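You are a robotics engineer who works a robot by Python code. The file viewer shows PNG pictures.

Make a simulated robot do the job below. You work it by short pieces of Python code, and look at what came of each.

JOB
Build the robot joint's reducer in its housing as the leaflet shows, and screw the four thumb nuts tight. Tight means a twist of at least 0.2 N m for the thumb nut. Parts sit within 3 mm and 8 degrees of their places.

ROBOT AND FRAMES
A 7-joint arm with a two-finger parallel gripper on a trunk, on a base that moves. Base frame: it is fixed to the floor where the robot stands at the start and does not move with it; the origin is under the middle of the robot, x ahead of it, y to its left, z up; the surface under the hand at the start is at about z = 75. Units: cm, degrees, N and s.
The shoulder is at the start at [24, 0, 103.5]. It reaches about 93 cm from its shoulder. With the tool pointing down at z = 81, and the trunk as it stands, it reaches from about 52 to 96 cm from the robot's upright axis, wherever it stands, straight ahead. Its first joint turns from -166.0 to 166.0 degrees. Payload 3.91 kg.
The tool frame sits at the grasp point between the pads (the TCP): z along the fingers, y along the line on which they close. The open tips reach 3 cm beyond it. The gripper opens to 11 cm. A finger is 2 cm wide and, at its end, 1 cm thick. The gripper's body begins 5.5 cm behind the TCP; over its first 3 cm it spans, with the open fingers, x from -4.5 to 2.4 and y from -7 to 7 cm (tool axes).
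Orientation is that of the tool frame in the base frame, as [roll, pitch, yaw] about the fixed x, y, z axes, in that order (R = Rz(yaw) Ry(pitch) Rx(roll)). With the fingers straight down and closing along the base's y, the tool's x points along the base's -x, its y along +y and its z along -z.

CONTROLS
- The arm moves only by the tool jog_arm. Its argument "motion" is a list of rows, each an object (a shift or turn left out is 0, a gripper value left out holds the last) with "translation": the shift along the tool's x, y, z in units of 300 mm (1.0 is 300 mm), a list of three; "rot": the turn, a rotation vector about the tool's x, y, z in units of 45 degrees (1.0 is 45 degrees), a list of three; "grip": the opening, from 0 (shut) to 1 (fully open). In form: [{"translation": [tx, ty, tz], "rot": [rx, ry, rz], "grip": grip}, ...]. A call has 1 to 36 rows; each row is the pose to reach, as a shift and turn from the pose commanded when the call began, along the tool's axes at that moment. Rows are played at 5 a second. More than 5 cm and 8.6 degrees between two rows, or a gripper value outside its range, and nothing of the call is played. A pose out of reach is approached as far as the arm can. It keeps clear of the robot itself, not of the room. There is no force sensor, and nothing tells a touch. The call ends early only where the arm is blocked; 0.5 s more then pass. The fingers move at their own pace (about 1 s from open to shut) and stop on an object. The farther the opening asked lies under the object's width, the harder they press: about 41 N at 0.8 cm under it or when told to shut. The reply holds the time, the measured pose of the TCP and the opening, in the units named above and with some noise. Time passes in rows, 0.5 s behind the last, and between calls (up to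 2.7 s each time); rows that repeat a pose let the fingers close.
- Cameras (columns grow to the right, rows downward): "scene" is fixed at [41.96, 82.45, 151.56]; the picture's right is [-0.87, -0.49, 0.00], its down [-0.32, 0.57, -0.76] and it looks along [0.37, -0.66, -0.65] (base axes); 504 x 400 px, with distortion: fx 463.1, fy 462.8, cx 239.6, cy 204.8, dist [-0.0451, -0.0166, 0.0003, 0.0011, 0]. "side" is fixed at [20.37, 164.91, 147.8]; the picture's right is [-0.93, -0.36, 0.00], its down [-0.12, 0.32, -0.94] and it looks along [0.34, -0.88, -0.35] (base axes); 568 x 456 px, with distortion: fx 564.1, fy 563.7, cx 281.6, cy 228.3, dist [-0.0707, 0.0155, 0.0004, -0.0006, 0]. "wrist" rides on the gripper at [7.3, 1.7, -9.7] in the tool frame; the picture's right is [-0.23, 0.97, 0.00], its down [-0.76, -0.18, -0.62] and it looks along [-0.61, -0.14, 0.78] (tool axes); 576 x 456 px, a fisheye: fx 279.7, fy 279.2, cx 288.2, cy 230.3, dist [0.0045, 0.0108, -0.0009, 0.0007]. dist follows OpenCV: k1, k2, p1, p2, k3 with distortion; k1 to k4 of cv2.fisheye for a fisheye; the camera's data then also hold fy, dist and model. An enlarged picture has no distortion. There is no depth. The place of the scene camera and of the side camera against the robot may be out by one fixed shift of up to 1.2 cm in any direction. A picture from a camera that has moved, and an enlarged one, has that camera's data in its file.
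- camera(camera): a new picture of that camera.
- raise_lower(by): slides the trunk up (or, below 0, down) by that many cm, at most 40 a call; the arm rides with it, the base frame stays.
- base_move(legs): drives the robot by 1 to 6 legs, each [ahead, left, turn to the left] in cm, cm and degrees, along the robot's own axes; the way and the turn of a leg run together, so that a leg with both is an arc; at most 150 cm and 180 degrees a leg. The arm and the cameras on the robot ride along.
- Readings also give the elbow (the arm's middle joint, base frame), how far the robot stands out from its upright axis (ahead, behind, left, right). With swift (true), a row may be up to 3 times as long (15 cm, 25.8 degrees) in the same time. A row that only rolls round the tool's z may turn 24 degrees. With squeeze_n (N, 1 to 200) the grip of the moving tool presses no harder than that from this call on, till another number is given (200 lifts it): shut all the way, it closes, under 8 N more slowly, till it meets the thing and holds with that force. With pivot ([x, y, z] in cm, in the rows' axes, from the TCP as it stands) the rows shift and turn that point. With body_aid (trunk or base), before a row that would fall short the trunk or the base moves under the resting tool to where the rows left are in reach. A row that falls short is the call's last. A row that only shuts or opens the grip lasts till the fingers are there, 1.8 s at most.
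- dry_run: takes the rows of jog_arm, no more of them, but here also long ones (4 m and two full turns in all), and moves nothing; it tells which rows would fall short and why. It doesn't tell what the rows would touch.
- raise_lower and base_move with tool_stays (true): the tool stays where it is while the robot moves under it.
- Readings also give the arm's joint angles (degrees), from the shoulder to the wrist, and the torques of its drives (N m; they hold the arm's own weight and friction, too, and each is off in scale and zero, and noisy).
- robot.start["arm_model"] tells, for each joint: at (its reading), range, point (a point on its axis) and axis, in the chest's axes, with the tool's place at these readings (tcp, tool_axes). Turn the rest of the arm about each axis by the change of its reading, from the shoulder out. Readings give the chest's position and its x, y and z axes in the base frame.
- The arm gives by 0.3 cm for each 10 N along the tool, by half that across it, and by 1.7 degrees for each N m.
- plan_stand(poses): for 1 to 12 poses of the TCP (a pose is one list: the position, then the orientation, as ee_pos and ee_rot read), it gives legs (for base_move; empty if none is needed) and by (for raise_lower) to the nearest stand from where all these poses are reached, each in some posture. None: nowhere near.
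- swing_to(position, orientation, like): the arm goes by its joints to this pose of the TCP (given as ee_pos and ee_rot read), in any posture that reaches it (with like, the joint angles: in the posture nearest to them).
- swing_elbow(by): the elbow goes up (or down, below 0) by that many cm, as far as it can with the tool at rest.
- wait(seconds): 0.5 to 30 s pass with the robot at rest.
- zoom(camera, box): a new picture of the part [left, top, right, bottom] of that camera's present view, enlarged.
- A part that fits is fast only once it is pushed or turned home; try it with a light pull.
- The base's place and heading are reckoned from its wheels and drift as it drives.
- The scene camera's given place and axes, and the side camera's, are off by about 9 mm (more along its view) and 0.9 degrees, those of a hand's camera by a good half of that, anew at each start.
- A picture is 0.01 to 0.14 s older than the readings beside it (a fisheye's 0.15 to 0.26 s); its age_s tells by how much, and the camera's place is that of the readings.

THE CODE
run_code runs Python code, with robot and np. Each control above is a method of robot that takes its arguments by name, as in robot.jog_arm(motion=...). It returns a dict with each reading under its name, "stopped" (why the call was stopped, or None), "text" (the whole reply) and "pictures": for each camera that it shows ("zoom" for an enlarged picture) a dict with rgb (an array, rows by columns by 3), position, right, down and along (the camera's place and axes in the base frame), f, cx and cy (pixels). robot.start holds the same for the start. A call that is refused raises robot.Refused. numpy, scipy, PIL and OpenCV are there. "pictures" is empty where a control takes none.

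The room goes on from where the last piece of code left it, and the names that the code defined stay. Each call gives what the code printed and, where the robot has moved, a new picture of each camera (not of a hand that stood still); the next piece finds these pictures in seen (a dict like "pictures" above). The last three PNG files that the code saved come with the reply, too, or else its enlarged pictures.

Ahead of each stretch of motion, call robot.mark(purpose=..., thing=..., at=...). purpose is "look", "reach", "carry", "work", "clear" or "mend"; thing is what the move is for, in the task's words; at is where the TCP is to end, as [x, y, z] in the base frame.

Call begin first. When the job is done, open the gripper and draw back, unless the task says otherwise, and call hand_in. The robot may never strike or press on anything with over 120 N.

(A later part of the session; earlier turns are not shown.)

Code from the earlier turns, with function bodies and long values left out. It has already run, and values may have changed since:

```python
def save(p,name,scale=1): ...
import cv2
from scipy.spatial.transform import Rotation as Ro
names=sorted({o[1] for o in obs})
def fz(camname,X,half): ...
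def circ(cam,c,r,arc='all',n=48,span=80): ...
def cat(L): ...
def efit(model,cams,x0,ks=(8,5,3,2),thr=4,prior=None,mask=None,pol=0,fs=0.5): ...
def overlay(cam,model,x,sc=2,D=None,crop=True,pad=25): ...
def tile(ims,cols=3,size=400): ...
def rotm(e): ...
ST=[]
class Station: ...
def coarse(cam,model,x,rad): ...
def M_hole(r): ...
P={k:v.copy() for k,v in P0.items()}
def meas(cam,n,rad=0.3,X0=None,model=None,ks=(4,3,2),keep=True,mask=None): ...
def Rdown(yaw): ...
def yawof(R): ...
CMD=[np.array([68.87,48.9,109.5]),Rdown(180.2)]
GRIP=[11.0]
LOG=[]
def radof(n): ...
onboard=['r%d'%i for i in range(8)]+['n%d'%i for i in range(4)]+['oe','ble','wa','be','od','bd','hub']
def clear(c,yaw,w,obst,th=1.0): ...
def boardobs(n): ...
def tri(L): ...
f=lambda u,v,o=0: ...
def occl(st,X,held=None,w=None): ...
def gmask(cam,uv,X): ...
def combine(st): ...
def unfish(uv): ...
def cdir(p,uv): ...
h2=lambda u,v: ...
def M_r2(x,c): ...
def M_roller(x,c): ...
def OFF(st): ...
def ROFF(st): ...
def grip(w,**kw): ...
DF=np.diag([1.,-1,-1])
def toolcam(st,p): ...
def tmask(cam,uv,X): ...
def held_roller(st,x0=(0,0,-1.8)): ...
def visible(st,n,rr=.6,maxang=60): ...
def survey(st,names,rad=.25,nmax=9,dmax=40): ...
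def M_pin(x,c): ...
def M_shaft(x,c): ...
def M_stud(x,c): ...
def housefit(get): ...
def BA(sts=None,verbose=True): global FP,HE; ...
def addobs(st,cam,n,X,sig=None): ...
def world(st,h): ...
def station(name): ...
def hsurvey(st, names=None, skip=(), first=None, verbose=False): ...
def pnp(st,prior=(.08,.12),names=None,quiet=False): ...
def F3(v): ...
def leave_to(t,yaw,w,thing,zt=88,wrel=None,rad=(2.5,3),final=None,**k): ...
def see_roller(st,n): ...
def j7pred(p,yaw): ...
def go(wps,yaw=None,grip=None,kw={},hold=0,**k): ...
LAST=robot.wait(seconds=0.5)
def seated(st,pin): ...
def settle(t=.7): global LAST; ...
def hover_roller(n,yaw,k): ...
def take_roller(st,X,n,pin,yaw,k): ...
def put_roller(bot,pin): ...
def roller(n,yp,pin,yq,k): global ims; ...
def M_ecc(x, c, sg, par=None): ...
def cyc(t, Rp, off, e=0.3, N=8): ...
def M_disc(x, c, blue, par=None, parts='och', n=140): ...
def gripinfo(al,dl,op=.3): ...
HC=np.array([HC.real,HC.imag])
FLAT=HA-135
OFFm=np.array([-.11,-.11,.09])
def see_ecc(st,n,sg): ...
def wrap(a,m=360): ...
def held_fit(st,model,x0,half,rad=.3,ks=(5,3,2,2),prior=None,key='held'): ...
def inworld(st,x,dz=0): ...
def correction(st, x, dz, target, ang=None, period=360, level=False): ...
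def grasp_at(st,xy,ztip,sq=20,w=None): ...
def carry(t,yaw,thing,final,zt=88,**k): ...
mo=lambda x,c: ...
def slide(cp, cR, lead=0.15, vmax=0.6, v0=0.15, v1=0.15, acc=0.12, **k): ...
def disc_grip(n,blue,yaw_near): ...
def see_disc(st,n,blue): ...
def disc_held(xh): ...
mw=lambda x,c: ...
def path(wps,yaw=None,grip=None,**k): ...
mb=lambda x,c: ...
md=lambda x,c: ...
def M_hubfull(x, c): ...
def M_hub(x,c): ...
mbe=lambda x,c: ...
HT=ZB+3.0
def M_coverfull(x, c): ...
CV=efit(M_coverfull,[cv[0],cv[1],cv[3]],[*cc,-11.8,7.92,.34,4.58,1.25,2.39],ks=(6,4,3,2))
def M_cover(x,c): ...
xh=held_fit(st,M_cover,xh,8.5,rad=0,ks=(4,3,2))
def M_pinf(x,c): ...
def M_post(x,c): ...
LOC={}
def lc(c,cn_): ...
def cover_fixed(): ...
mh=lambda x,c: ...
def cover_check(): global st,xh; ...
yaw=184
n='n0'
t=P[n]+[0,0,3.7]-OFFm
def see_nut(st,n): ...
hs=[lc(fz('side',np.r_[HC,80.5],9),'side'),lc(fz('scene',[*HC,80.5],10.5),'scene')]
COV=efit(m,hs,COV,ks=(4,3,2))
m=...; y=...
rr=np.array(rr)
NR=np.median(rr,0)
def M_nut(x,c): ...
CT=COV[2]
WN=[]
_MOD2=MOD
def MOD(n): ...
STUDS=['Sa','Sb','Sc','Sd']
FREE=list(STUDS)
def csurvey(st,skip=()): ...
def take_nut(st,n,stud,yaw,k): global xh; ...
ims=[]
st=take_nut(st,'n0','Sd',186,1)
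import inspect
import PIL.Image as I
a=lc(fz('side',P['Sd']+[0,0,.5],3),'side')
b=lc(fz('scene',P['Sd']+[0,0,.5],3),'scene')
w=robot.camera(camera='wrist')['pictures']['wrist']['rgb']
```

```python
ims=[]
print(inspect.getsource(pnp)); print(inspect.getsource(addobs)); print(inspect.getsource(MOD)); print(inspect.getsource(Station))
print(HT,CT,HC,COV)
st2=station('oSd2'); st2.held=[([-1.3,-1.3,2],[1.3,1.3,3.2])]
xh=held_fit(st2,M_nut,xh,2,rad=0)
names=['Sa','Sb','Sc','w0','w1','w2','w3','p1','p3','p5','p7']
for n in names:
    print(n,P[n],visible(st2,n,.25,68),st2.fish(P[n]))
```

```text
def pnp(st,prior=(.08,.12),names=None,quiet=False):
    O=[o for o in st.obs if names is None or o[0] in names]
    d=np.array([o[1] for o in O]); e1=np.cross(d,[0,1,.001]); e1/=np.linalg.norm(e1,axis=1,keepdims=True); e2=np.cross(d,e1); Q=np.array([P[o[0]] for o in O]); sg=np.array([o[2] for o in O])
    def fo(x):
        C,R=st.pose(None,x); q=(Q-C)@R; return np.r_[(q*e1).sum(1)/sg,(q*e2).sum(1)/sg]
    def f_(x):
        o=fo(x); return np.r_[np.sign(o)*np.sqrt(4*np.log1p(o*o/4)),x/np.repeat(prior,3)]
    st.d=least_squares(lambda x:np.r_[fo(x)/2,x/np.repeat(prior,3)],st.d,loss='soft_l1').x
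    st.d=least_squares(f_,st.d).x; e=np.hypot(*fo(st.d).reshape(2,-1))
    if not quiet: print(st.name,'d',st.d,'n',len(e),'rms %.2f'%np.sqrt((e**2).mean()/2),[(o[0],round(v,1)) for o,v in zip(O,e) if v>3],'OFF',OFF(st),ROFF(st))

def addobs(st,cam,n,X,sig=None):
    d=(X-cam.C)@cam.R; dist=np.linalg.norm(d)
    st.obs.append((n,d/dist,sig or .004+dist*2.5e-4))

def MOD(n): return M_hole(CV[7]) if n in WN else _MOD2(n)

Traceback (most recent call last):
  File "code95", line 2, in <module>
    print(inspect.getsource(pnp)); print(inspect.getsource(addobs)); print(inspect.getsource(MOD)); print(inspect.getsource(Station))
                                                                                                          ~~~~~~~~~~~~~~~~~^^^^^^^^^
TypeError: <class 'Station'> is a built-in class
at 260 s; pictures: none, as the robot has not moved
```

```python
print(HT,CT,HC,COV,CV)
st2=station('oSd2'); st2.held=[([-1.3,-1.3,2],[1.3,1.3,3.2])]
xh=held_fit(st2,M_nut,xh,2,rad=0)
names=['Sa','Sb','Sc','w0','w1','w2','w3','p1','p3','p5','p7']
for n in names:
    print(n,P[n],visible(st2,n,.25,68),st2.fish(P[n]))
```

```text
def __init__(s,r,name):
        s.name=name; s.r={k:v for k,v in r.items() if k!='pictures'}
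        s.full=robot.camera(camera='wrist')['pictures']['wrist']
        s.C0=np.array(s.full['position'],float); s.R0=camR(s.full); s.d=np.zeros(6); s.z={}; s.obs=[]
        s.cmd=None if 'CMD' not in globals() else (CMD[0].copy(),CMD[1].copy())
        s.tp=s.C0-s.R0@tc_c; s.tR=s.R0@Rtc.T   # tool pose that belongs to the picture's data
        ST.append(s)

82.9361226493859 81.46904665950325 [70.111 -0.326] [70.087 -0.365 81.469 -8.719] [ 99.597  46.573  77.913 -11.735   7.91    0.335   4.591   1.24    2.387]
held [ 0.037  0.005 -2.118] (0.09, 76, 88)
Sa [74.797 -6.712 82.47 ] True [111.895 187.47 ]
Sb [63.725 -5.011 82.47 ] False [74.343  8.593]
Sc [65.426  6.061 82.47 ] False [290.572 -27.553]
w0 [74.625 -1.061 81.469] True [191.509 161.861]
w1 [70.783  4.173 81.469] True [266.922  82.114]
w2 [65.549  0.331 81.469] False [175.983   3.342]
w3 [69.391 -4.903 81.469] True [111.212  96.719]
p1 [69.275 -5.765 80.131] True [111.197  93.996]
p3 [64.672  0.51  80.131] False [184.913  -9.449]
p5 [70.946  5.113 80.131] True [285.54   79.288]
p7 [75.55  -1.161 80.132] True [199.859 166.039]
at 260 s; pictures: 990_zoom.png
```

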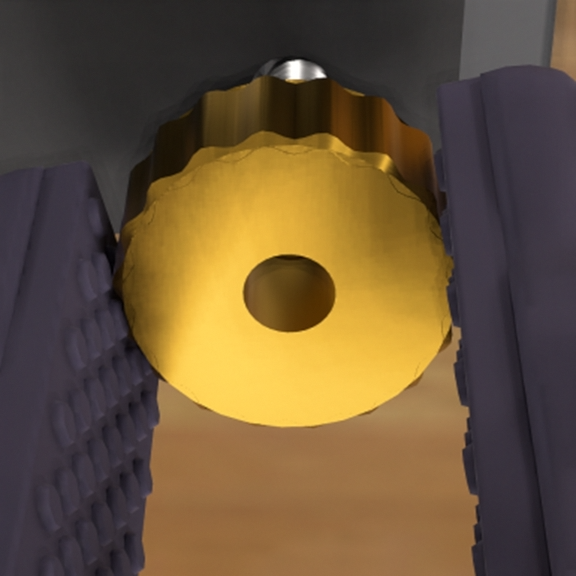

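```python
def csurvey2(st,skip=(),quiet=False):
    names=[n for n in FREE+WN+['p1','p3','p5','p7'] if n not in skip and visible(st,n,.25 if n[0] in 'Sp' else .9,66)]
    # a pin only if its top is seen through its window
    C,_=st.pose(); keep=[]
    for n in names:
        if n[0]=='p':
            X=P[n]; ok=True
            for z in (CT,CT-.8):
                Y=X+(C-X)*(z-X[2])/(C[2]-X[2]); ok&=min(np.hypot(*(Y-P[w])[:2]) for w in WN)<CV[7]-.4
            if not ok: continue
        keep.append(n)
    names=keep
    for n in names: st.zoom(P[n],1.9,n,minh=36)
    for it in range(3):
        st.obs=[]
        for n in names:
            c=st.cam(st.z[n]); X=meas(c,n,[.3,.06,0][it],mask=gmask,ks=(4,3,2) if it<2 else (2,2),keep=it==2)
            if it==2 and not quiet: print(n,X-P[n],efit.q)
            if efit.q[0] is not None and efit.q[1]>.3*efit.q[2] and efit.q[0]<.9: addobs(st,c,n,X,sig=.007 if n[0] in 'Sp' else .02)
        pnp(st,quiet=it<2)
    print([o[0] for o in st.obs])
ims=[]
csurvey2(st2,skip=['Sd']); correction(st2,xh,1.5,P['Sd'])
c=st2.zoom(P['Sd']-[0,0,1],1.0,'foot',minh=24)
ims.append(overlay(c,lambda x,c: cat([circ(c,x,.3),circ(c,x,.335)]),P['Sd']-[0,0,1.0],crop=False))
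save(tile(ims,4,300),'t.png')
```

```text
Sa [-0.003  0.001  0.   ] (0.11, 48, 48)
w0 [ 0.013 -0.032  0.   ] (0.56, 35, 48)
w1 [-0.009 -0.014  0.   ] (0.51, 29, 48)
w3 [-0.008 -0.03   0.   ] (0.42, 37, 48)
p1 [-0.001  0.002  0.   ] (0.21, 47, 48)
p7 [0.003 0.005 0.   ] (0.3, 45, 48)
oSd2 d [ 0.049 -0.005 -0.02  -0.065  0.008  0.009] n 6 rms 0.69 [] OFF [-0.009 -0.186  0.075] [ 0.152 -0.022 -0.099]
['Sa', 'w0', 'w1', 'w3', 'p1', 'p7']
off target [ 0.084 -0.071  0.394] angle None tilt [0.022 0.152]
at 260 s; pictures: t.png
```

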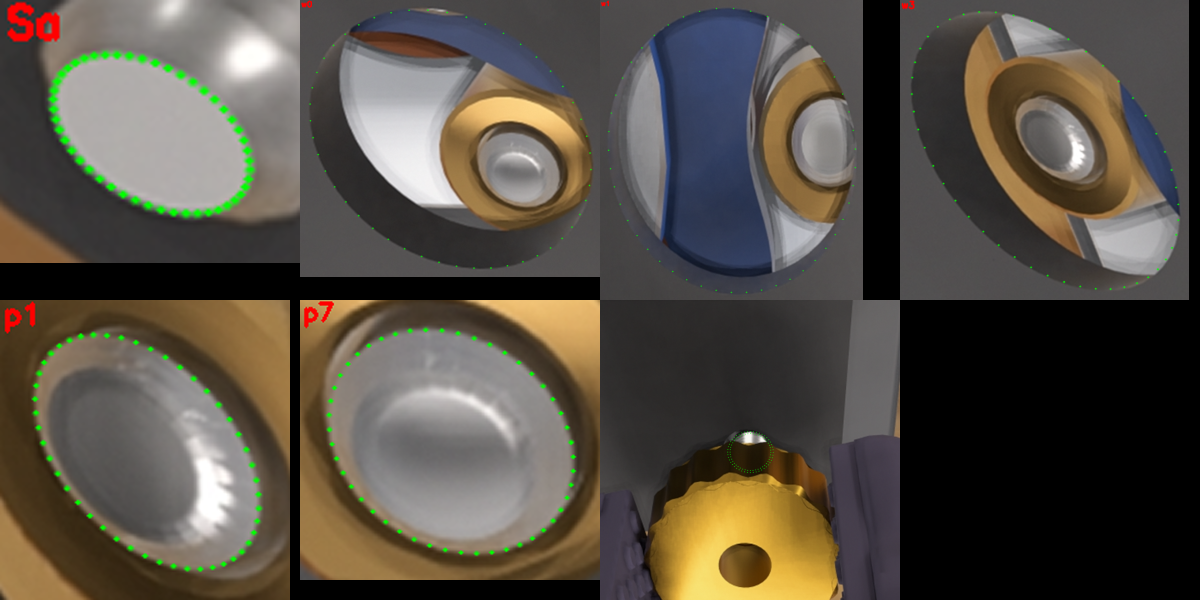

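```python
cp,cR=correction(st2,xh,1.5,P['Sd']+[0.01,0,-.15])
robot.mark(purpose='carry',thing='thumb nut 1',at=F3(cp))
slide(cp,cR,lead=.12,vmax=.2,v0=.12,v1=.08)
settle(.6); print(LAST['joint torques'],LAST['ee_pos'])
ims=[]
st=station('tSd'); st.held=[([-1.3,-1.3,2],[1.3,1.3,3.2])]; xh=held_fit(st,M_nut,xh,2,rad=0); csurvey2(st,skip=['Sd'],quiet=True); correction(st,xh,1.5,P['Sd'])
a=lc(fz('side',P['Sd']+[0,0,.3],2.5),'side'); save(a.p,'a.png'); save(ims[0],'t.png')
```

```text
off target [ 0.074 -0.071  0.544] angle None tilt [0.022 0.152]
t 261.1 rows 4 cmd [76.551  4.545 85.863] yaw 186.0 err [-0.061 -0.155  0.247] [ 0.099  0.01  -0.1  ] open 2.48 q [93.3, 92.0, -82.2, 118.8, -84.4, 95.9, -159.7] tau [0.34, 12.69, 8.63, 0.34, 0.04, 0.04, 0.17] chest z 100.75 
[-0.3, 13.3, 8.52, 0.01, 0.28, 0.07, 0.16] [76.49, 4.4, 86.11]
held [ 0.039  0.005 -2.115] (0.08, 76, 88)
tSd d [ 0.023  0.009 -0.112 -0.001 -0.05  -0.047] n 6 rms 0.64 [] OFF [-0.035 -0.105  0.043] [ 0.071  0.016 -0.128]
['Sa', 'w0', 'w1', 'w3', 'p1', 'p7']
off target [-0.02   0.076 -0.18 ] angle None tilt [-0.016  0.071]
at 262 s; pictures: scene, wrist, side, a.png, t.png
```

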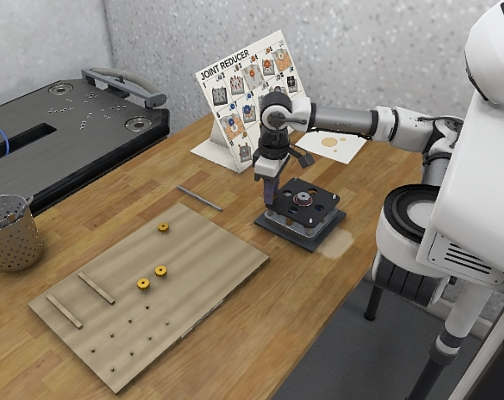

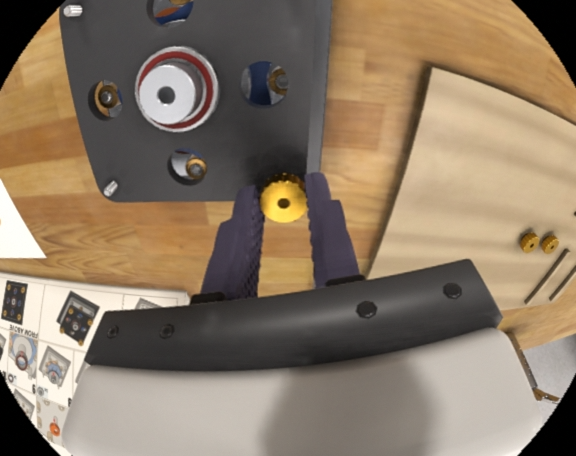

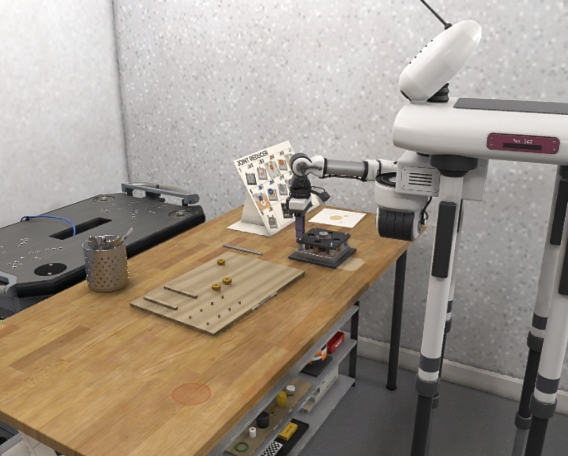

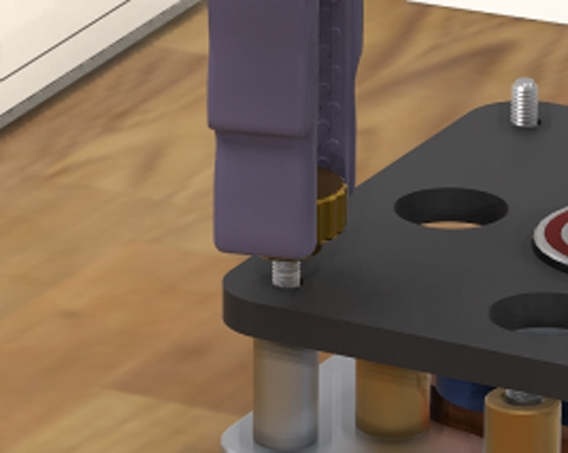

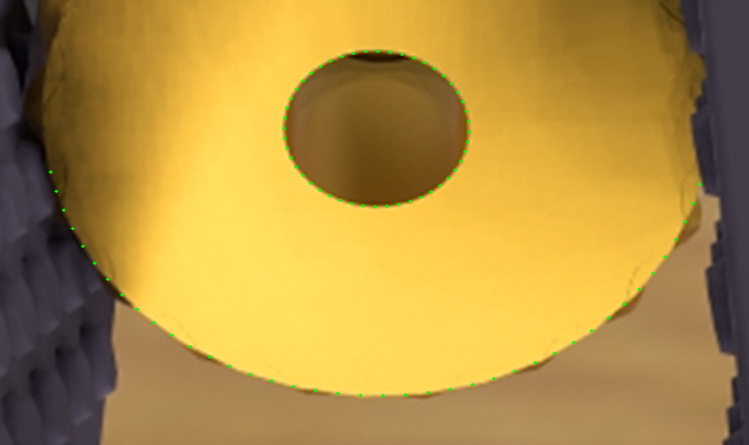

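```python
def sendrows(seq,**kw):
    # seq: (shift in base frame, roll about the tool's z in degrees (clockwise from above), grip cm or None), all from the pose commanded now
    global LAST
    rows=[]
    for d,a,g in seq:
        row={'translation':[float(v) for v in CMD[1].T@np.array(d,float)/30],'rot':[0.,0.,float(a/45)]}
        if g is not None: row['grip']=float(np.clip(g/11,0,1))
        rows.append(row)
    r=robot.jog_arm(motion=rows,**kw); LAST=r
    d,a,_=seq[-1]; CMD[0]=CMD[0]+np.array(d,float); CMD[1]=CMD[1]@Ro.from_euler('z',a,degrees=True).as_matrix()
    gl=[g for _,_,g in seq if g is not None]
    if gl: GRIP[0]=gl[-1]
    e=np.array(r['ee_pos'])-CMD[0]; er=np.degrees(Ro.from_matrix(rotm(r['ee_rot'])@CMD[1].T).as_rotvec())
    LOG.append((CMD[0].copy(),CMD[1].copy(),{k:v for k,v in r.items() if k!='pictures'}))
    print('t',r['time_s'],'rows',len(rows),'cmd',CMD[0],'yaw %.1f'%yawof(CMD[1]),'err',e,er,'open',r['opening'],'q',r['joint angles'],'tau',r['joint torques'],('STOPPED '+str(r['stopped'])+r['text']) if r['stopped'] else '')
    return r
def turnseq(a0,a1,d0,d1,step=23.5):
    n=int(np.ceil(abs(a1-a0)/step)); d0=np.array(d0,float); d1=np.array(d1,float)
    return [(d0+(d1-d0)*k/n,a0+(a1-a0)*k/n,None) for k in range(1,n+1)]
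print(CMD[1])
robot.mark(purpose='work',thing='thumb nut 1',at=F3(CMD[0]-[0,0,.7]))
d1=np.array([.02,-.06,-.12]); d2=d1-[0,0,.12]
seq=[(d1*[1,1,.5],4,None),(d1,12,None)]+turnseq(12,318,d1,d2)
try:
    sendrows(seq)
    settle(.5); print(LAST['joint torques'],LAST['ee_pos'])
except robot.Refused as e: print('refused',e)
```

```text
[[-0.995 -0.105 -0.   ]
 [-0.105  0.995  0.   ]
 [-0.     0.    -1.   ]]
t 265.7 rows 16 cmd [76.571  4.485 85.623] yaw 228.0 err [-0.101 -0.245  0.087] [-0.134 -0.149  0.1  ] open 2.46 q [94.0, 110.9, -94.6, 119.2, -73.7, 76.1, 154.5] tau [0.11, 11.95, 8.4, -1.82, -0.04, 0.26, 0.07] 
[0.24, 12.31, 8.18, -1.97, -0.05, 0.15, 0.14] [76.47, 4.24, 85.71]
at 266 s; pictures: scene, wrist, side
```

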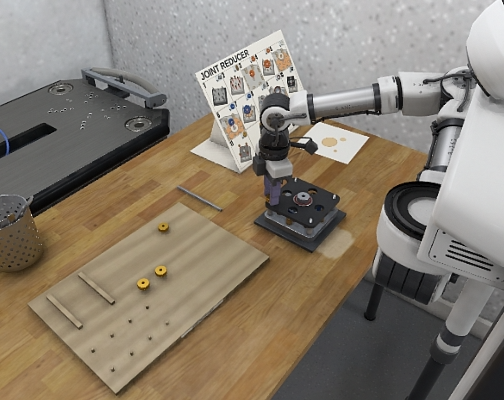

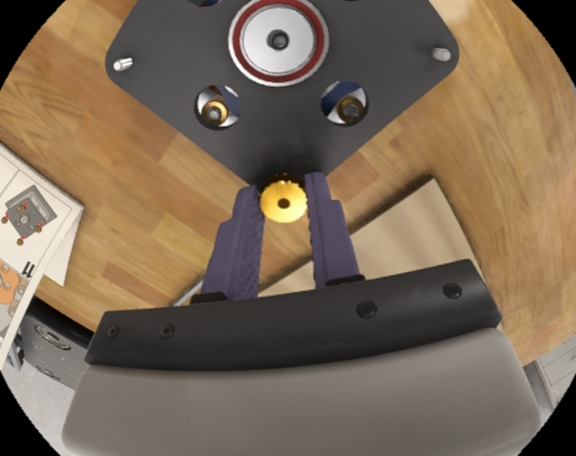

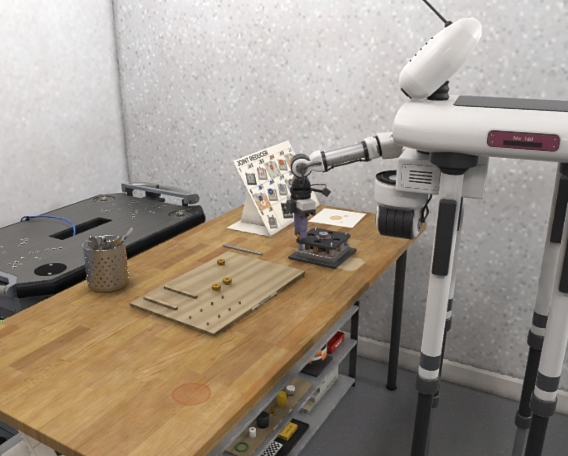

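```python
print(LAST['text'])
ims=[]
st=station('t2'); st.held=[([-1.3,-1.3,2],[1.3,1.3,3.2])]; xh=held_fit(st,M_nut,xh,2,rad=0); csurvey2(st,skip=['Sd']); correction(st,xh,1.5,P['Sd'])
a=lc(fz('side',P['Sd']+[0,0,.0],2.5),'side'); save(a.p,'a.png',2); save(st.z['held'],'t.png')
```

```text
time_s: 266.2
ee_pos: [76.47, 4.24, 85.71]
ee_rot: [-179.7, 0.0, -131.9]
opening: 2.46
joint angles: [94.0, 110.9, -94.6, 119.2, -73.7, 76.1, 154.4]
joint torques: [0.24, 12.31, 8.18, -1.97, -0.05, 0.15, 0.14]
elbow: [42.49, -6.07, 113.8]
trunk travel left (down, up): [-52.6, 15.7]
robot x, y, heading: [17.34, 27.94, 0.2]
stands out: [64.8, 34.0, 34.0, 41.2]
chest position: [31.21, 27.84, 101.22]
chest axes: [[1.0, 0.003, 0.0], [-0.003, 1.0, 0.0], [0.0, 0.0, 1.0]]
held [ 0.028  0.004 -2.119] (0.09, 76, 88)
Sa [-0.002 -0.001  0.   ] (0.2, 48, 48)
Sc [-0.     0.001  0.   ] (0.12, 47, 48)
w0 [ 0.02  -0.031  0.   ] (0.76, 31, 48)
w1 [ 0.008 -0.006  0.   ] (0.68, 24, 48)
p5 [-0.001 -0.001  0.   ] (0.16, 48, 48)
p7 [0.001 0.004 0.   ] (0.24, 43, 48)
t2 d [ 0.021  0.053 -0.053 -0.004 -0.006  0.01 ] n 6 rms 0.58 [] OFF [-0.122 -0.123  0.017] [-0.162 -0.179  0.149]
['Sa', 'Sc', 'w0', 'w1', 'p5', 'p7']
off target [-0.052 -0.032 -0.449] angle None tilt [ 0.179 -0.162]
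at 266 s; pictures: a.png, t.png
```

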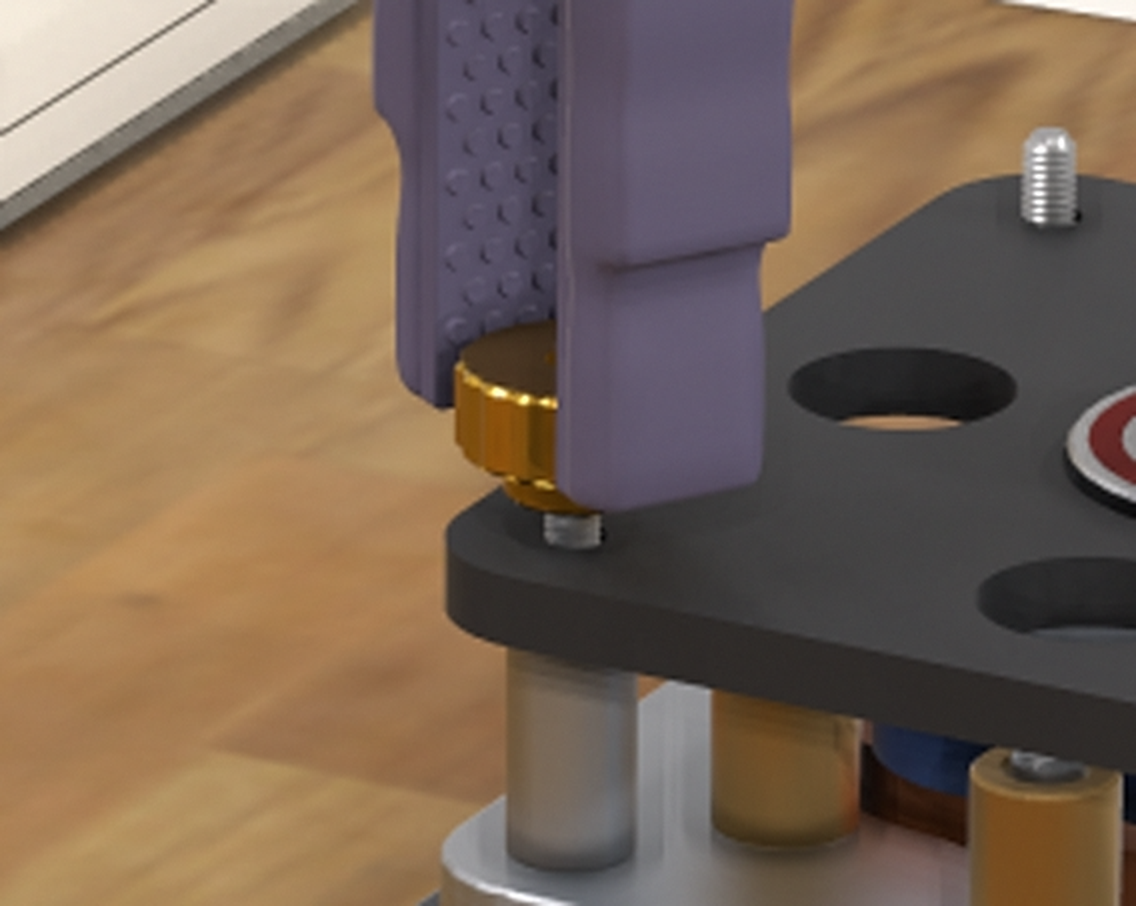

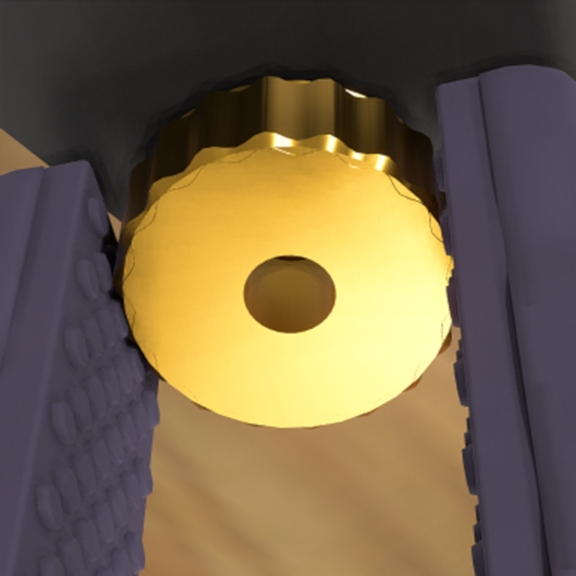

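```python
Z=np.zeros(3)
seq=[(Z,0,3.4)]+turnseq(0,-312,Z,[.02,0,0])
sendrows(seq); settle(.5); print(LAST['joint torques'],LAST['ee_pos'],LAST['elbow'])
ims=[]
st=station('t3'); st.held=[([-1.3,-1.3,2],[1.3,1.3,3.2])]; xh=held_fit(st,M_nut,xh,2,rad=.3); csurvey2(st,skip=['Sd'],quiet=True); correction(st,xh,1.5,P['Sd']); print('tcp-stud',st.tool()[0]-P['Sd'])
a=lc(fz('side',P['Sd']+[0,0,.0],2.5),'side'); save(a.p,'a.png',2); save(st.z['held'],'t.png')
```

```text
t 270.1 rows 15 cmd [76.591  4.485 85.623] yaw 180.0 err [-0.091 -0.245  0.107] [ 0.2   -0.099  0.3  ] open 3.38 q [93.6, 92.3, -83.1, 118.9, -84.4, 94.8, -154.4] tau [0.08, 12.69, 8.52, -0.42, -0.02, 0.22, 0.16] 
[0.51, 13.38, 8.46, -0.22, 0.0, 0.08, 0.17] [76.49, 4.24, 85.72] [42.5, -8.17, 102.75]
held [ 0.016  0.001 -2.256] (0.13, 88, 88)
t3 d [ 0.016  0.138 -0.069 -0.005  0.008 -0.059] n 8 rms 0.58 [] OFF [-0.102 -0.121  0.011] [ 0.158 -0.046  0.128]
['Sa', 'Sb', 'w0', 'w1', 'w2', 'w3', 'p1', 'p7']
off target [-0.021  0.014 -0.592] angle None tilt [0.046 0.158]
tcp-stud [-0.007  0.004  3.164]
at 271 s; pictures: scene, wrist, side, a.png, t.png
```

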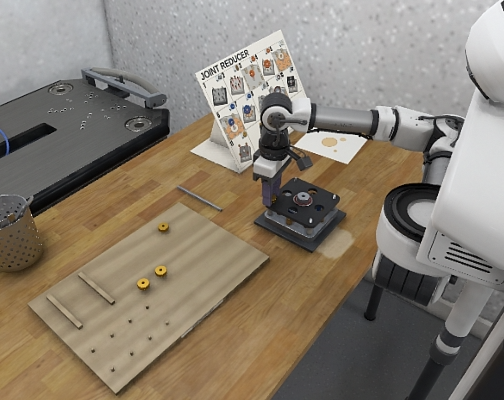

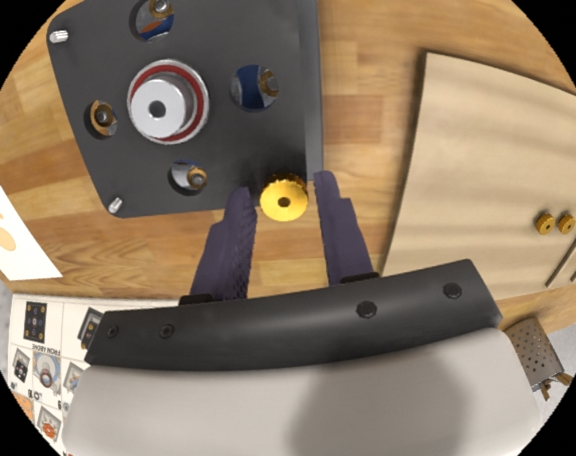

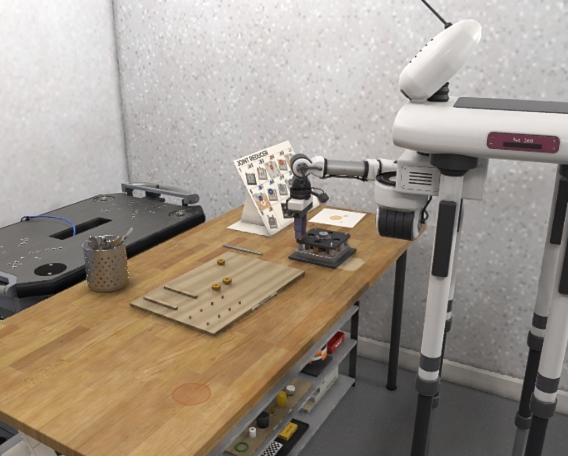

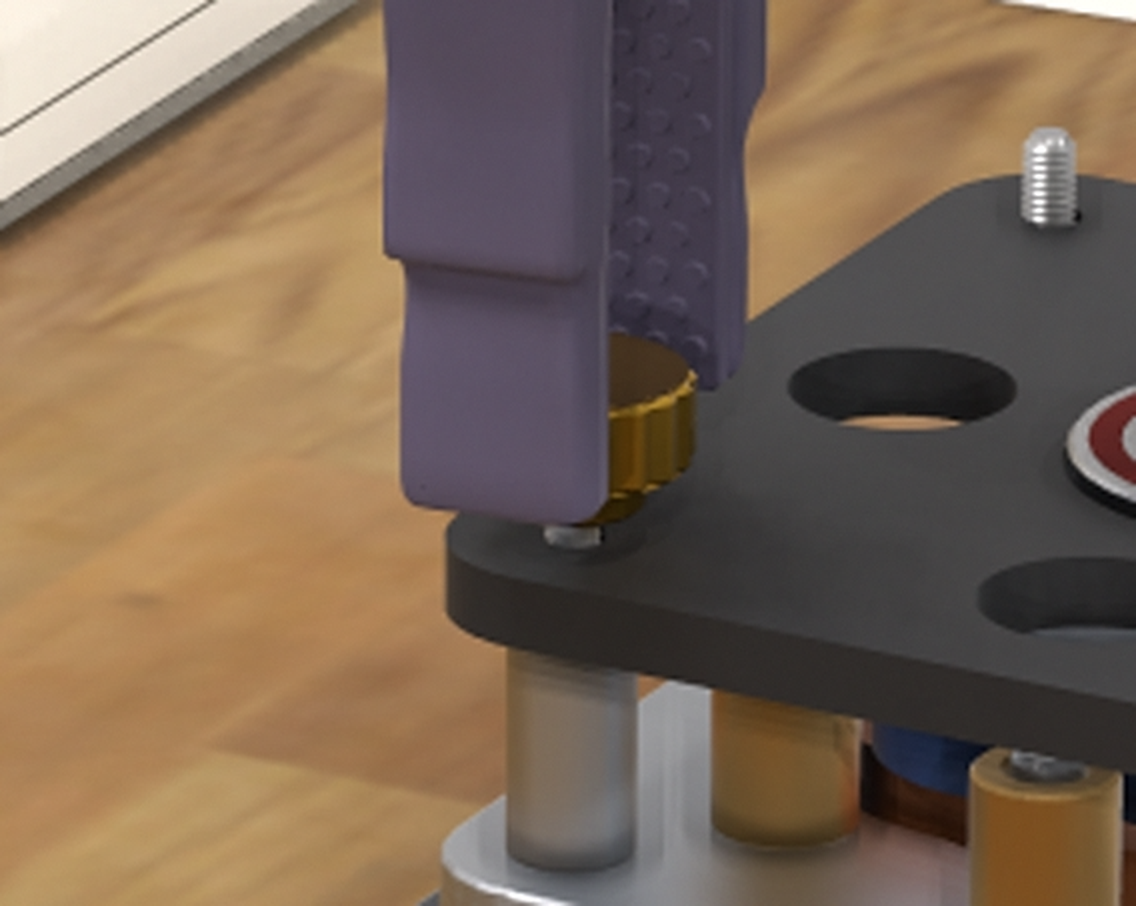

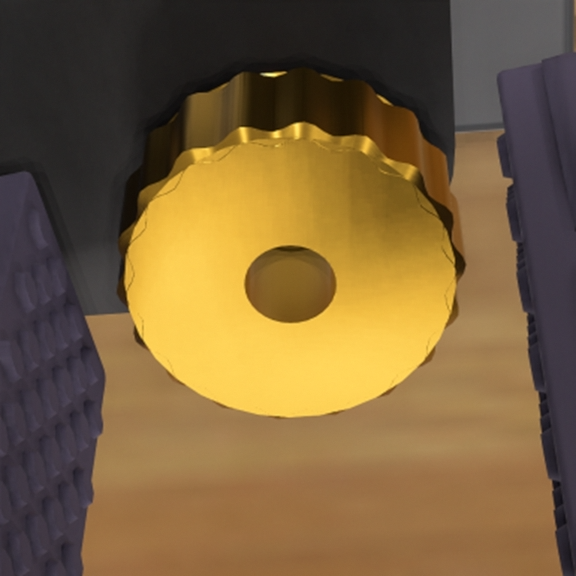

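```python
def look(stud,name='t',rad=.2,show=True):
    global st,xh,ims
    ims=[]
    st=station(name); st.held=[([-1.3,-1.3,1.9],[1.3,1.3,3.4])]; xh=held_fit(st,M_nut,xh,2,rad=rad); csurvey2(st,skip=[stud],quiet=True)
    X,_=inworld(st,xh,1.5); print('nut bottom over cover %.3f'%(X[2]-CT),'nut-stud',(X-P[stud])[:2],'tcp-stud',st.tool()[0]-P[stud],'tau',LAST['joint torques'])
    if show:
        a=lc(fz('side',P[stud]+[0,0,.0],2.5),'side'); save(tile([a.p['rgb'],st.z['held']['rgb']],2,560),'t.png')
    return X[2]-CT
d0=np.array([0,0,-.15]); d1=d0-[0,0,.16]
seq=[(d0,0,None),(d0,0,0.)]+turnseq(0,312,d0-[0,0,.06],d1)
sendrows(seq,squeeze_n=15); settle(.5); look('Sd')
```

```text
t 275.0 rows 16 cmd [76.591  4.485 85.313] yaw 228.0 err [-0.101 -0.175  0.337] [-0.067 -0.074 -0.4  ] open 2.41 q [93.9, 109.7, -93.9, 119.0, -74.4, 77.4, 155.4] tau [-0.16, 12.24, 6.89, -1.41, 0.06, 0.08, 0.15] 
held [ 0.017  0.003 -2.118] (0.07, 74, 88)
t d [-0.014  0.047 -0.147  0.02  -0.024 -0.042] n 6 rms 0.56 [] OFF [-0.105 -0.114  0.11 ] [-0.101 -0.014 -0.487]
['Sa', 'Sc', 'w0', 'w1', 'p5', 'p7']
nut bottom over cover 0.336 nut-stud [-0.02 -0.01] tcp-stud [-0.011  0.011  2.953] tau [0.16, 11.62, 7.11, -1.22, 0.04, 0.15, 0.14]
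at 275 s; pictures: scene, wrist, side, t.png
```

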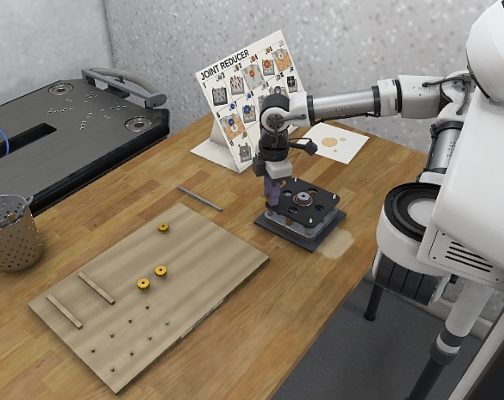

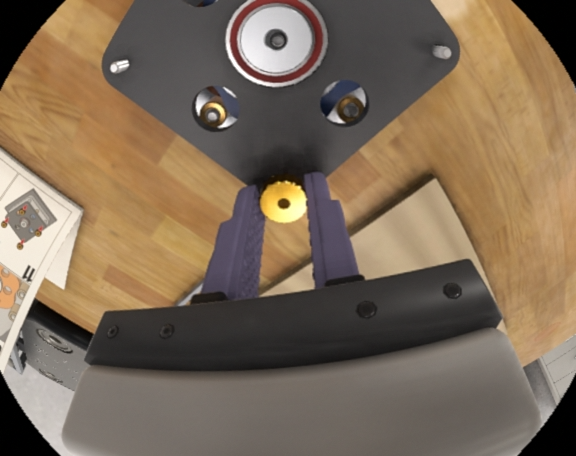

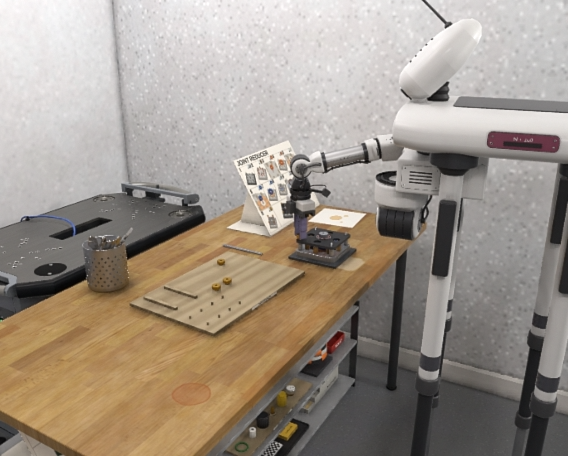

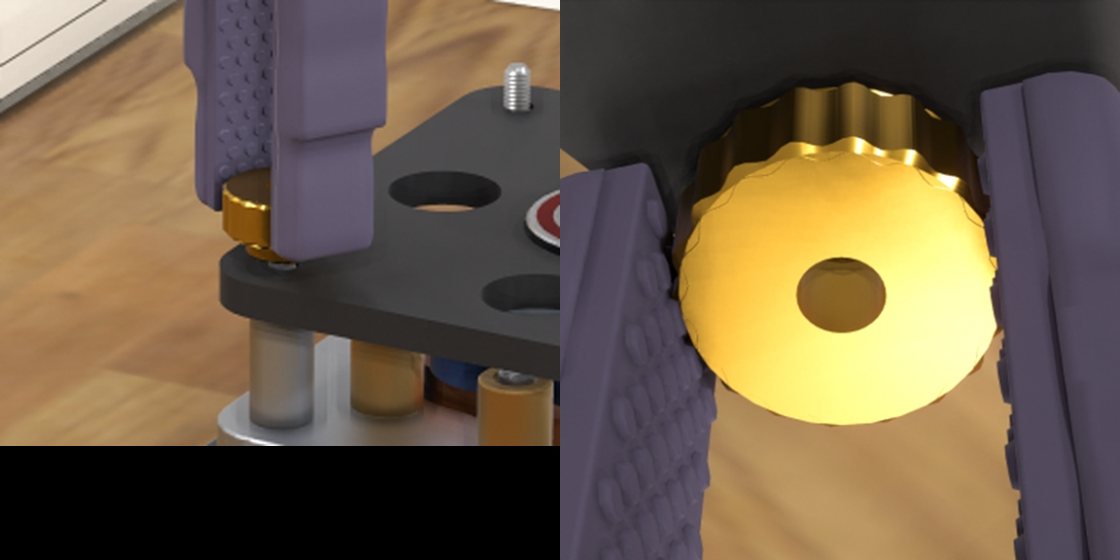

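```python
print([j['range'] for j in robot.start['arm_model']['joints']] if 'joints' in robot.start['arm_model'] else robot.start['arm_model'])
def cycle(ang=320,back=None,sq=15,pre=0.):
    back=ang if back is None else back
    dz=np.array([0,0,-ang/360*.1]); p_=np.array([0,0,-pre])
    seq=[(Z,0,3.4)]+turnseq(0,-back,Z,p_)+[(p_,-back,0.)]+turnseq(-back,ang-back,p_,p_+dz)
    return sendrows(seq,squeeze_n=sq)
for k in range(3):
    cycle(318,pre=-.03 if k==0 else 0)
    if LAST['stopped'] or abs(LAST['joint torques'][6]-.15)>.15: break
settle(.5); look('Sd')
```

```text
{'at': [25.6, 106.26, -55.47, 117.21, -57.81, 110.85, -77.22], 'range': [[-164.0, 164.0], [-66.0, 124.0], [-147.0, 147.0], [2.0, 147.0], [-164.0, 164.0], [-115.0, 115.0], [-172.0, 172.0]], 'point': [[10.0, 0.0, 10.0], [10.0, 0.0, 0.0], [19.35, -4.48, 3.02], [41.92, -12.07, 12.0], [42.6, -1.56, 17.86], [37.54, 20.75, 26.57], [37.54, 20.75, 19.57]], 'axis': [[0.0, 0.0, -1.0], [-0.4321, -0.9018, 0.0], [0.8657, -0.4148, 0.28], [-0.453, -0.4115, 0.7908], [-0.2066, 0.9114, 0.3559], [-0.9753, -0.221, 0.0], [0.0, 0.0, -1.0]], 'slides': [False, False, False, False, False, False, False], 'tcp': [37.54, 20.75, 6.07], 'tool_axes': [[-1.0, 0.0002, 0.0], [0.0002, 1.0, 0.0], [0.0, 0.0, -1.0]]}
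t 283.4 rows 30 cmd [76.591  4.485 85.254] yaw 228.0 err [-0.161 -0.025  0.056] [-0.  -0.  -0.1] open 2.48 q [93.8, 108.6, -93.7, 119.1, -75.2, 78.0, 155.4] tau [0.05, 13.36, 9.09, -2.17, 0.07, 0.23, 0.09] 
t 291.3 rows 30 cmd [76.591  4.485 85.166] yaw 228.0 err [-0.221 -0.155  0.004] [ 0.06   0.215 -0.2  ] open 2.42 q [93.9, 108.9, -93.4, 119.1, -74.9, 78.2, 155.3] tau [-0.62, 13.22, 8.65, -1.76, 0.33, 0.07, 0.16] 
t 299.5 rows 30 cmd [76.591  4.485 85.078] yaw 228.0 err [-0.121 -0.125  0.142] [ 0.155 -0.275 -0.3  ] open 2.42 q [94.0, 107.0, -93.1, 119.2, -76.5, 79.0, 156.0] tau [0.43, 12.92, 7.97, -1.59, -0.05, -0.05, 0.21] 
held [ 0.056  0.004 -2.055] (0.11, 76, 88)
t d [ 0.043  0.007 -0.085 -0.048 -0.008  0.02 ] n 6 rms 0.54 [] OFF [-0.077 -0.09   0.009] [ 0.088 -0.214 -0.271]
['Sa', 'Sc', 'w0', 'w1', 'p5', 'p7']
nut bottom over cover 0.062 nut-stud [-0.004 -0.003] tcp-stud [0.017 0.036 2.617] tau [0.29, 12.47, 8.31, -1.37, -0.13, 0.06, 0.15]
at 300 s; pictures: scene, wrist, side, t.png
```

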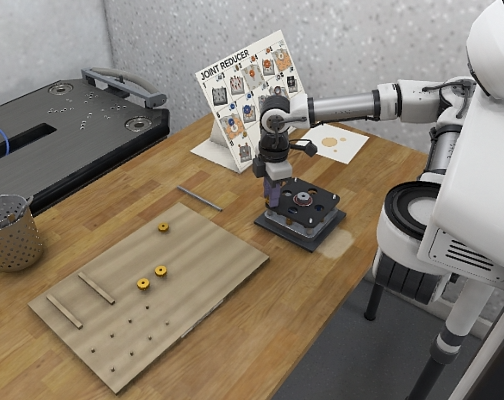

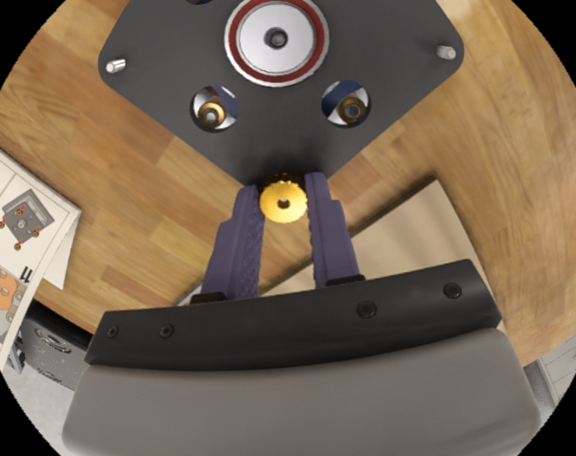

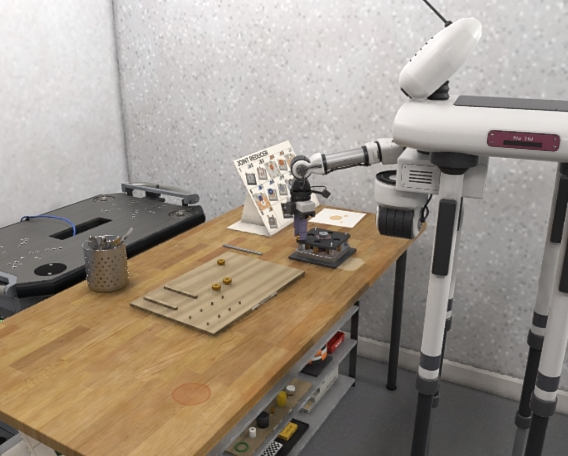

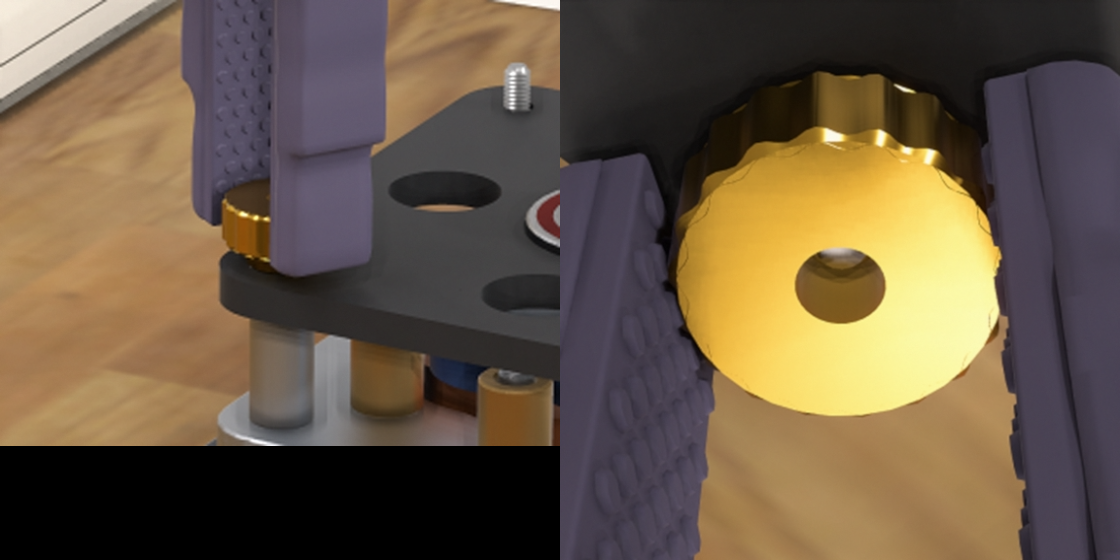

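```python
seq=[(Z,0,3.4)]+turnseq(0,-280,Z,Z)+[(Z,-280,0.)]+turnseq(-280,-150,Z,[0,0,-.035])
sendrows(seq,squeeze_n=15)
for k in range(7):
    if LAST['stopped'] or abs(LAST['joint torques'][6]-.15)>.12: break
    sendrows([(np.array([0,0,-.003]),11,None),(np.array([0,0,-.006]),22,None)])
settle(.5); look('Sd')
```

```text
t 306.0 rows 20 cmd [76.591  4.485 85.043] yaw 18.0 err [-0.081 -0.125  0.207] [-0.033 -0.221 -0.   ] open 2.41 q [94.0, 96.7, -87.2, 119.3, -82.9, 88.9, 7.6] tau [1.49, 12.73, 8.45, -0.43, -0.12, 0.71, 0.15] 
t 306.8 rows 2 cmd [76.591  4.485 85.037] yaw 356.0 err [-0.081 -0.145  0.203] [-0.107 -0.093 -0.3  ] open 2.41 q [93.9, 98.0, -88.0, 119.2, -82.2, 87.7, 29.7] tau [-0.07, 13.22, 8.18, -0.71, 0.16, 0.2, 0.1] 
t 307.6 rows 2 cmd [76.591  4.485 85.031] yaw 334.0 err [-0.081 -0.175  0.209] [-0.177 -0.136  0.1  ] open 2.41 q [94.0, 99.4, -88.8, 119.2, -81.4, 86.5, 51.2] tau [0.1, 13.15, 8.24, -0.74, 0.02, -0.05, 0.25] 
t 308.4 rows 2 cmd [76.591  4.485 85.025] yaw 312.0 err [-0.121 -0.165  0.205] [-0.223 -0.201  0.1  ] open 2.42 q [94.1, 100.8, -89.6, 119.3, -80.6, 85.0, 72.9] tau [0.36, 12.18, 7.18, 0.3, 0.56, 0.13, 0.26] 
t 309.1 rows 2 cmd [76.591  4.485 85.019] yaw 290.0 err [-0.131 -0.175  0.201] [-0.  -0.   0.5] open 2.42 q [94.1, 102.4, -90.1, 119.1, -79.2, 83.9, 94.1] tau [0.41, 12.8, 7.33, -0.89, -0.02, -0.04, 0.36] 
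held [ 0.001  0.004 -2.097] (0.17, 74, 88)
t d [ 0.03   0.01  -0.068 -0.051 -0.015  0.127] n 8 rms 0.75 [] OFF [-0.105 -0.136  0.061] [-0.033 -0.131  0.025]
['Sb', 'Sc', 'w0', 'w1', 'w2', 'w3', 'p3', 'p5']
nut bottom over cover 0.014 nut-stud [ 0.002 -0.013] tcp-stud [-0.011 -0.011  2.61 ] tau [0.33, 12.63, 7.34, -1.16, 0.08, 0.14, 0.36]
at 310 s; pictures: scene, wrist, side, t.png
```

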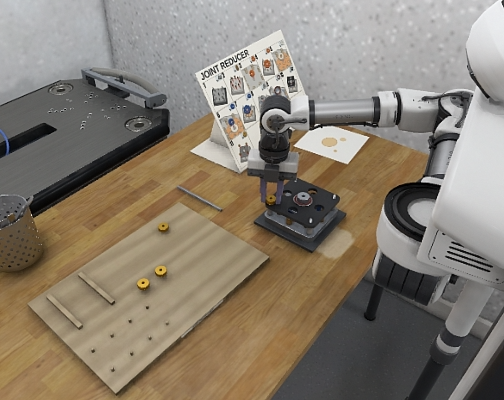

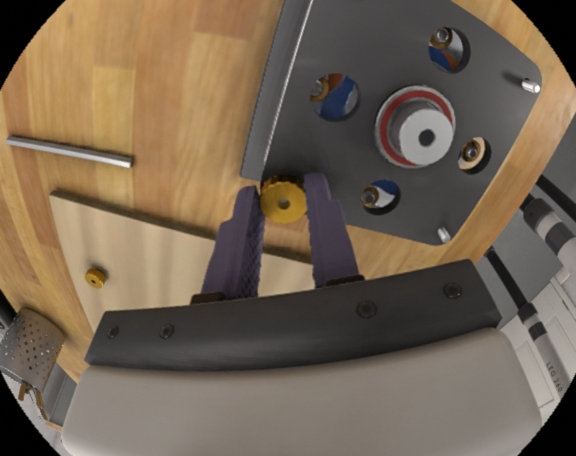

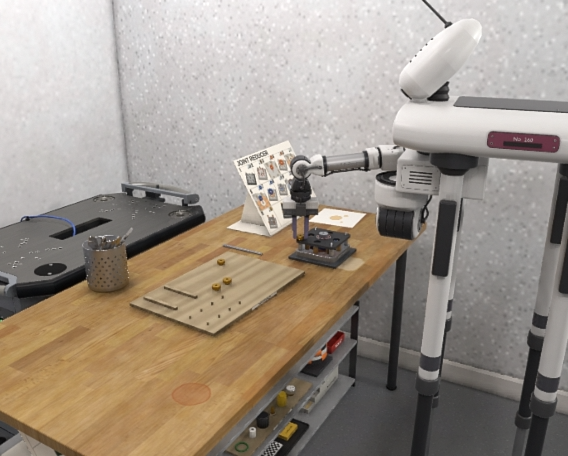

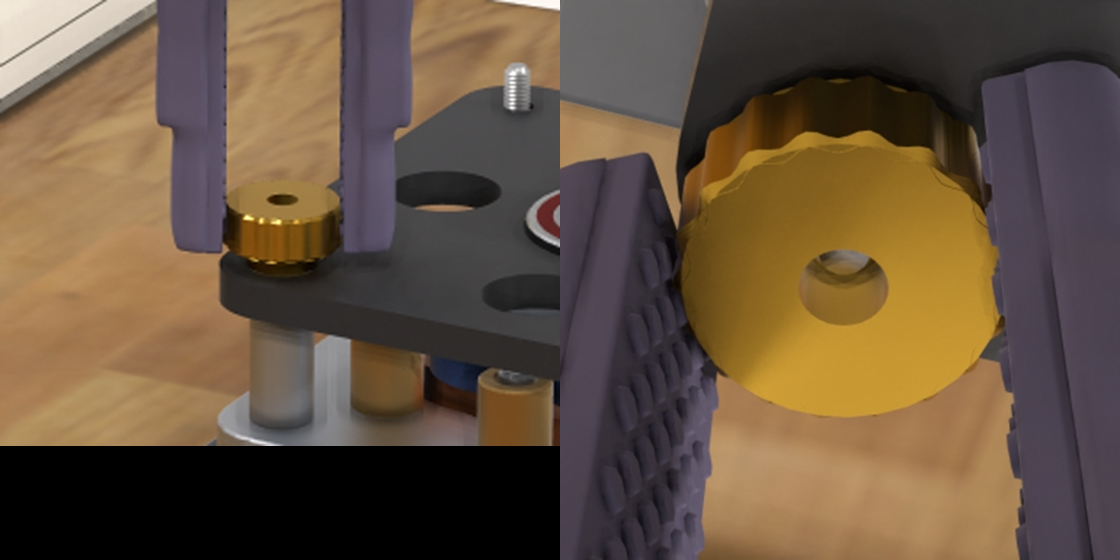

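```python
def unwrap(st,x,r=(1.1,1.35),dz=0.0):
    c=toolcam(st,st.z['held']); a0=np.arctan2(c.C[1]-x[1],c.C[0]-x[0]); A=a0+np.radians(np.linspace(-80,80,640)); Rr=np.linspace(r[0],r[1],50)
    X=np.stack([x[0]+Rr[:,None]*np.cos(A),x[1]+Rr[:,None]*np.sin(A),np.full((50,640),x[2]-dz)],-1); uv=c.proj(X.reshape(-1,3)).reshape(50,640,2).astype(np.float32)
    return cv2.remap(st.z['held']['rgb'],uv[...,0],uv[...,1],cv2.INTER_LINEAR)
U=[unwrap(st,xh,(1.05,1.5))]
for k in range(2):
    sendrows([(Z,5,None),(Z,10,None)]); settle(.5); look('Sd',show=False); U.append(unwrap(st,xh,(1.05,1.5)))
save(np.vstack(U),'t.png',2)
```

```text
t 310.3 rows 2 cmd [76.591  4.485 85.019] yaw 280.0 err [-0.141 -0.145  0.161] [-0.098 -0.017  0.1  ] open 2.5 q [94.0, 103.3, -90.6, 119.1, -78.7, 83.1, 104.3] tau [-1.21, 12.96, 8.44, -1.36, 0.11, -0.4, 0.29] 
held [ 0.036 -0.004 -2.043] (0.12, 77, 88)
t d [ 0.031  0.068 -0.091 -0.01  -0.023  0.045] n 7 rms 0.64 [] OFF [-0.098 -0.108  0.025] [-0.088  0.027  0.03 ]
['Sb', 'Sc', 'w1', 'w2', 'w3', 'p3', 'p5']
nut bottom over cover 0.031 nut-stud [-0.003 -0.024] tcp-stud [-0.004  0.017  2.574] tau [-0.89, 12.56, 8.69, -1.05, 0.08, -0.48, 0.27]
t 311.6 rows 2 cmd [76.591  4.485 85.019] yaw 270.0 err [-0.131 -0.095  0.171] [0.1 0.1 0.2] open 2.47 q [94.0, 104.2, -91.1, 119.1, -78.0, 82.4, 114.1] tau [0.13, 13.57, 8.88, -1.67, 0.06, 0.08, 0.25] 
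held [ 0.088 -0.002 -2.059] (0.13, 76, 88)
t d [ 0.004  0.038 -0.07  -0.05  -0.004 -0.011] n 6 rms 0.55 [] OFF [-0.097 -0.062  0.041] [0.016 0.13  0.176]
['Sc', 'w0', 'w1', 'w2', 'p3', 'p5']
nut bottom over cover 0.032 nut-stud [-0.013 -0.023] tcp-stud [-0.003  0.064  2.59 ] tau [0.51, 13.01, 9.18, -1.51, -0.17, 0.19, 0.16]
at 312 s; pictures: scene, wrist, side, t.png
```

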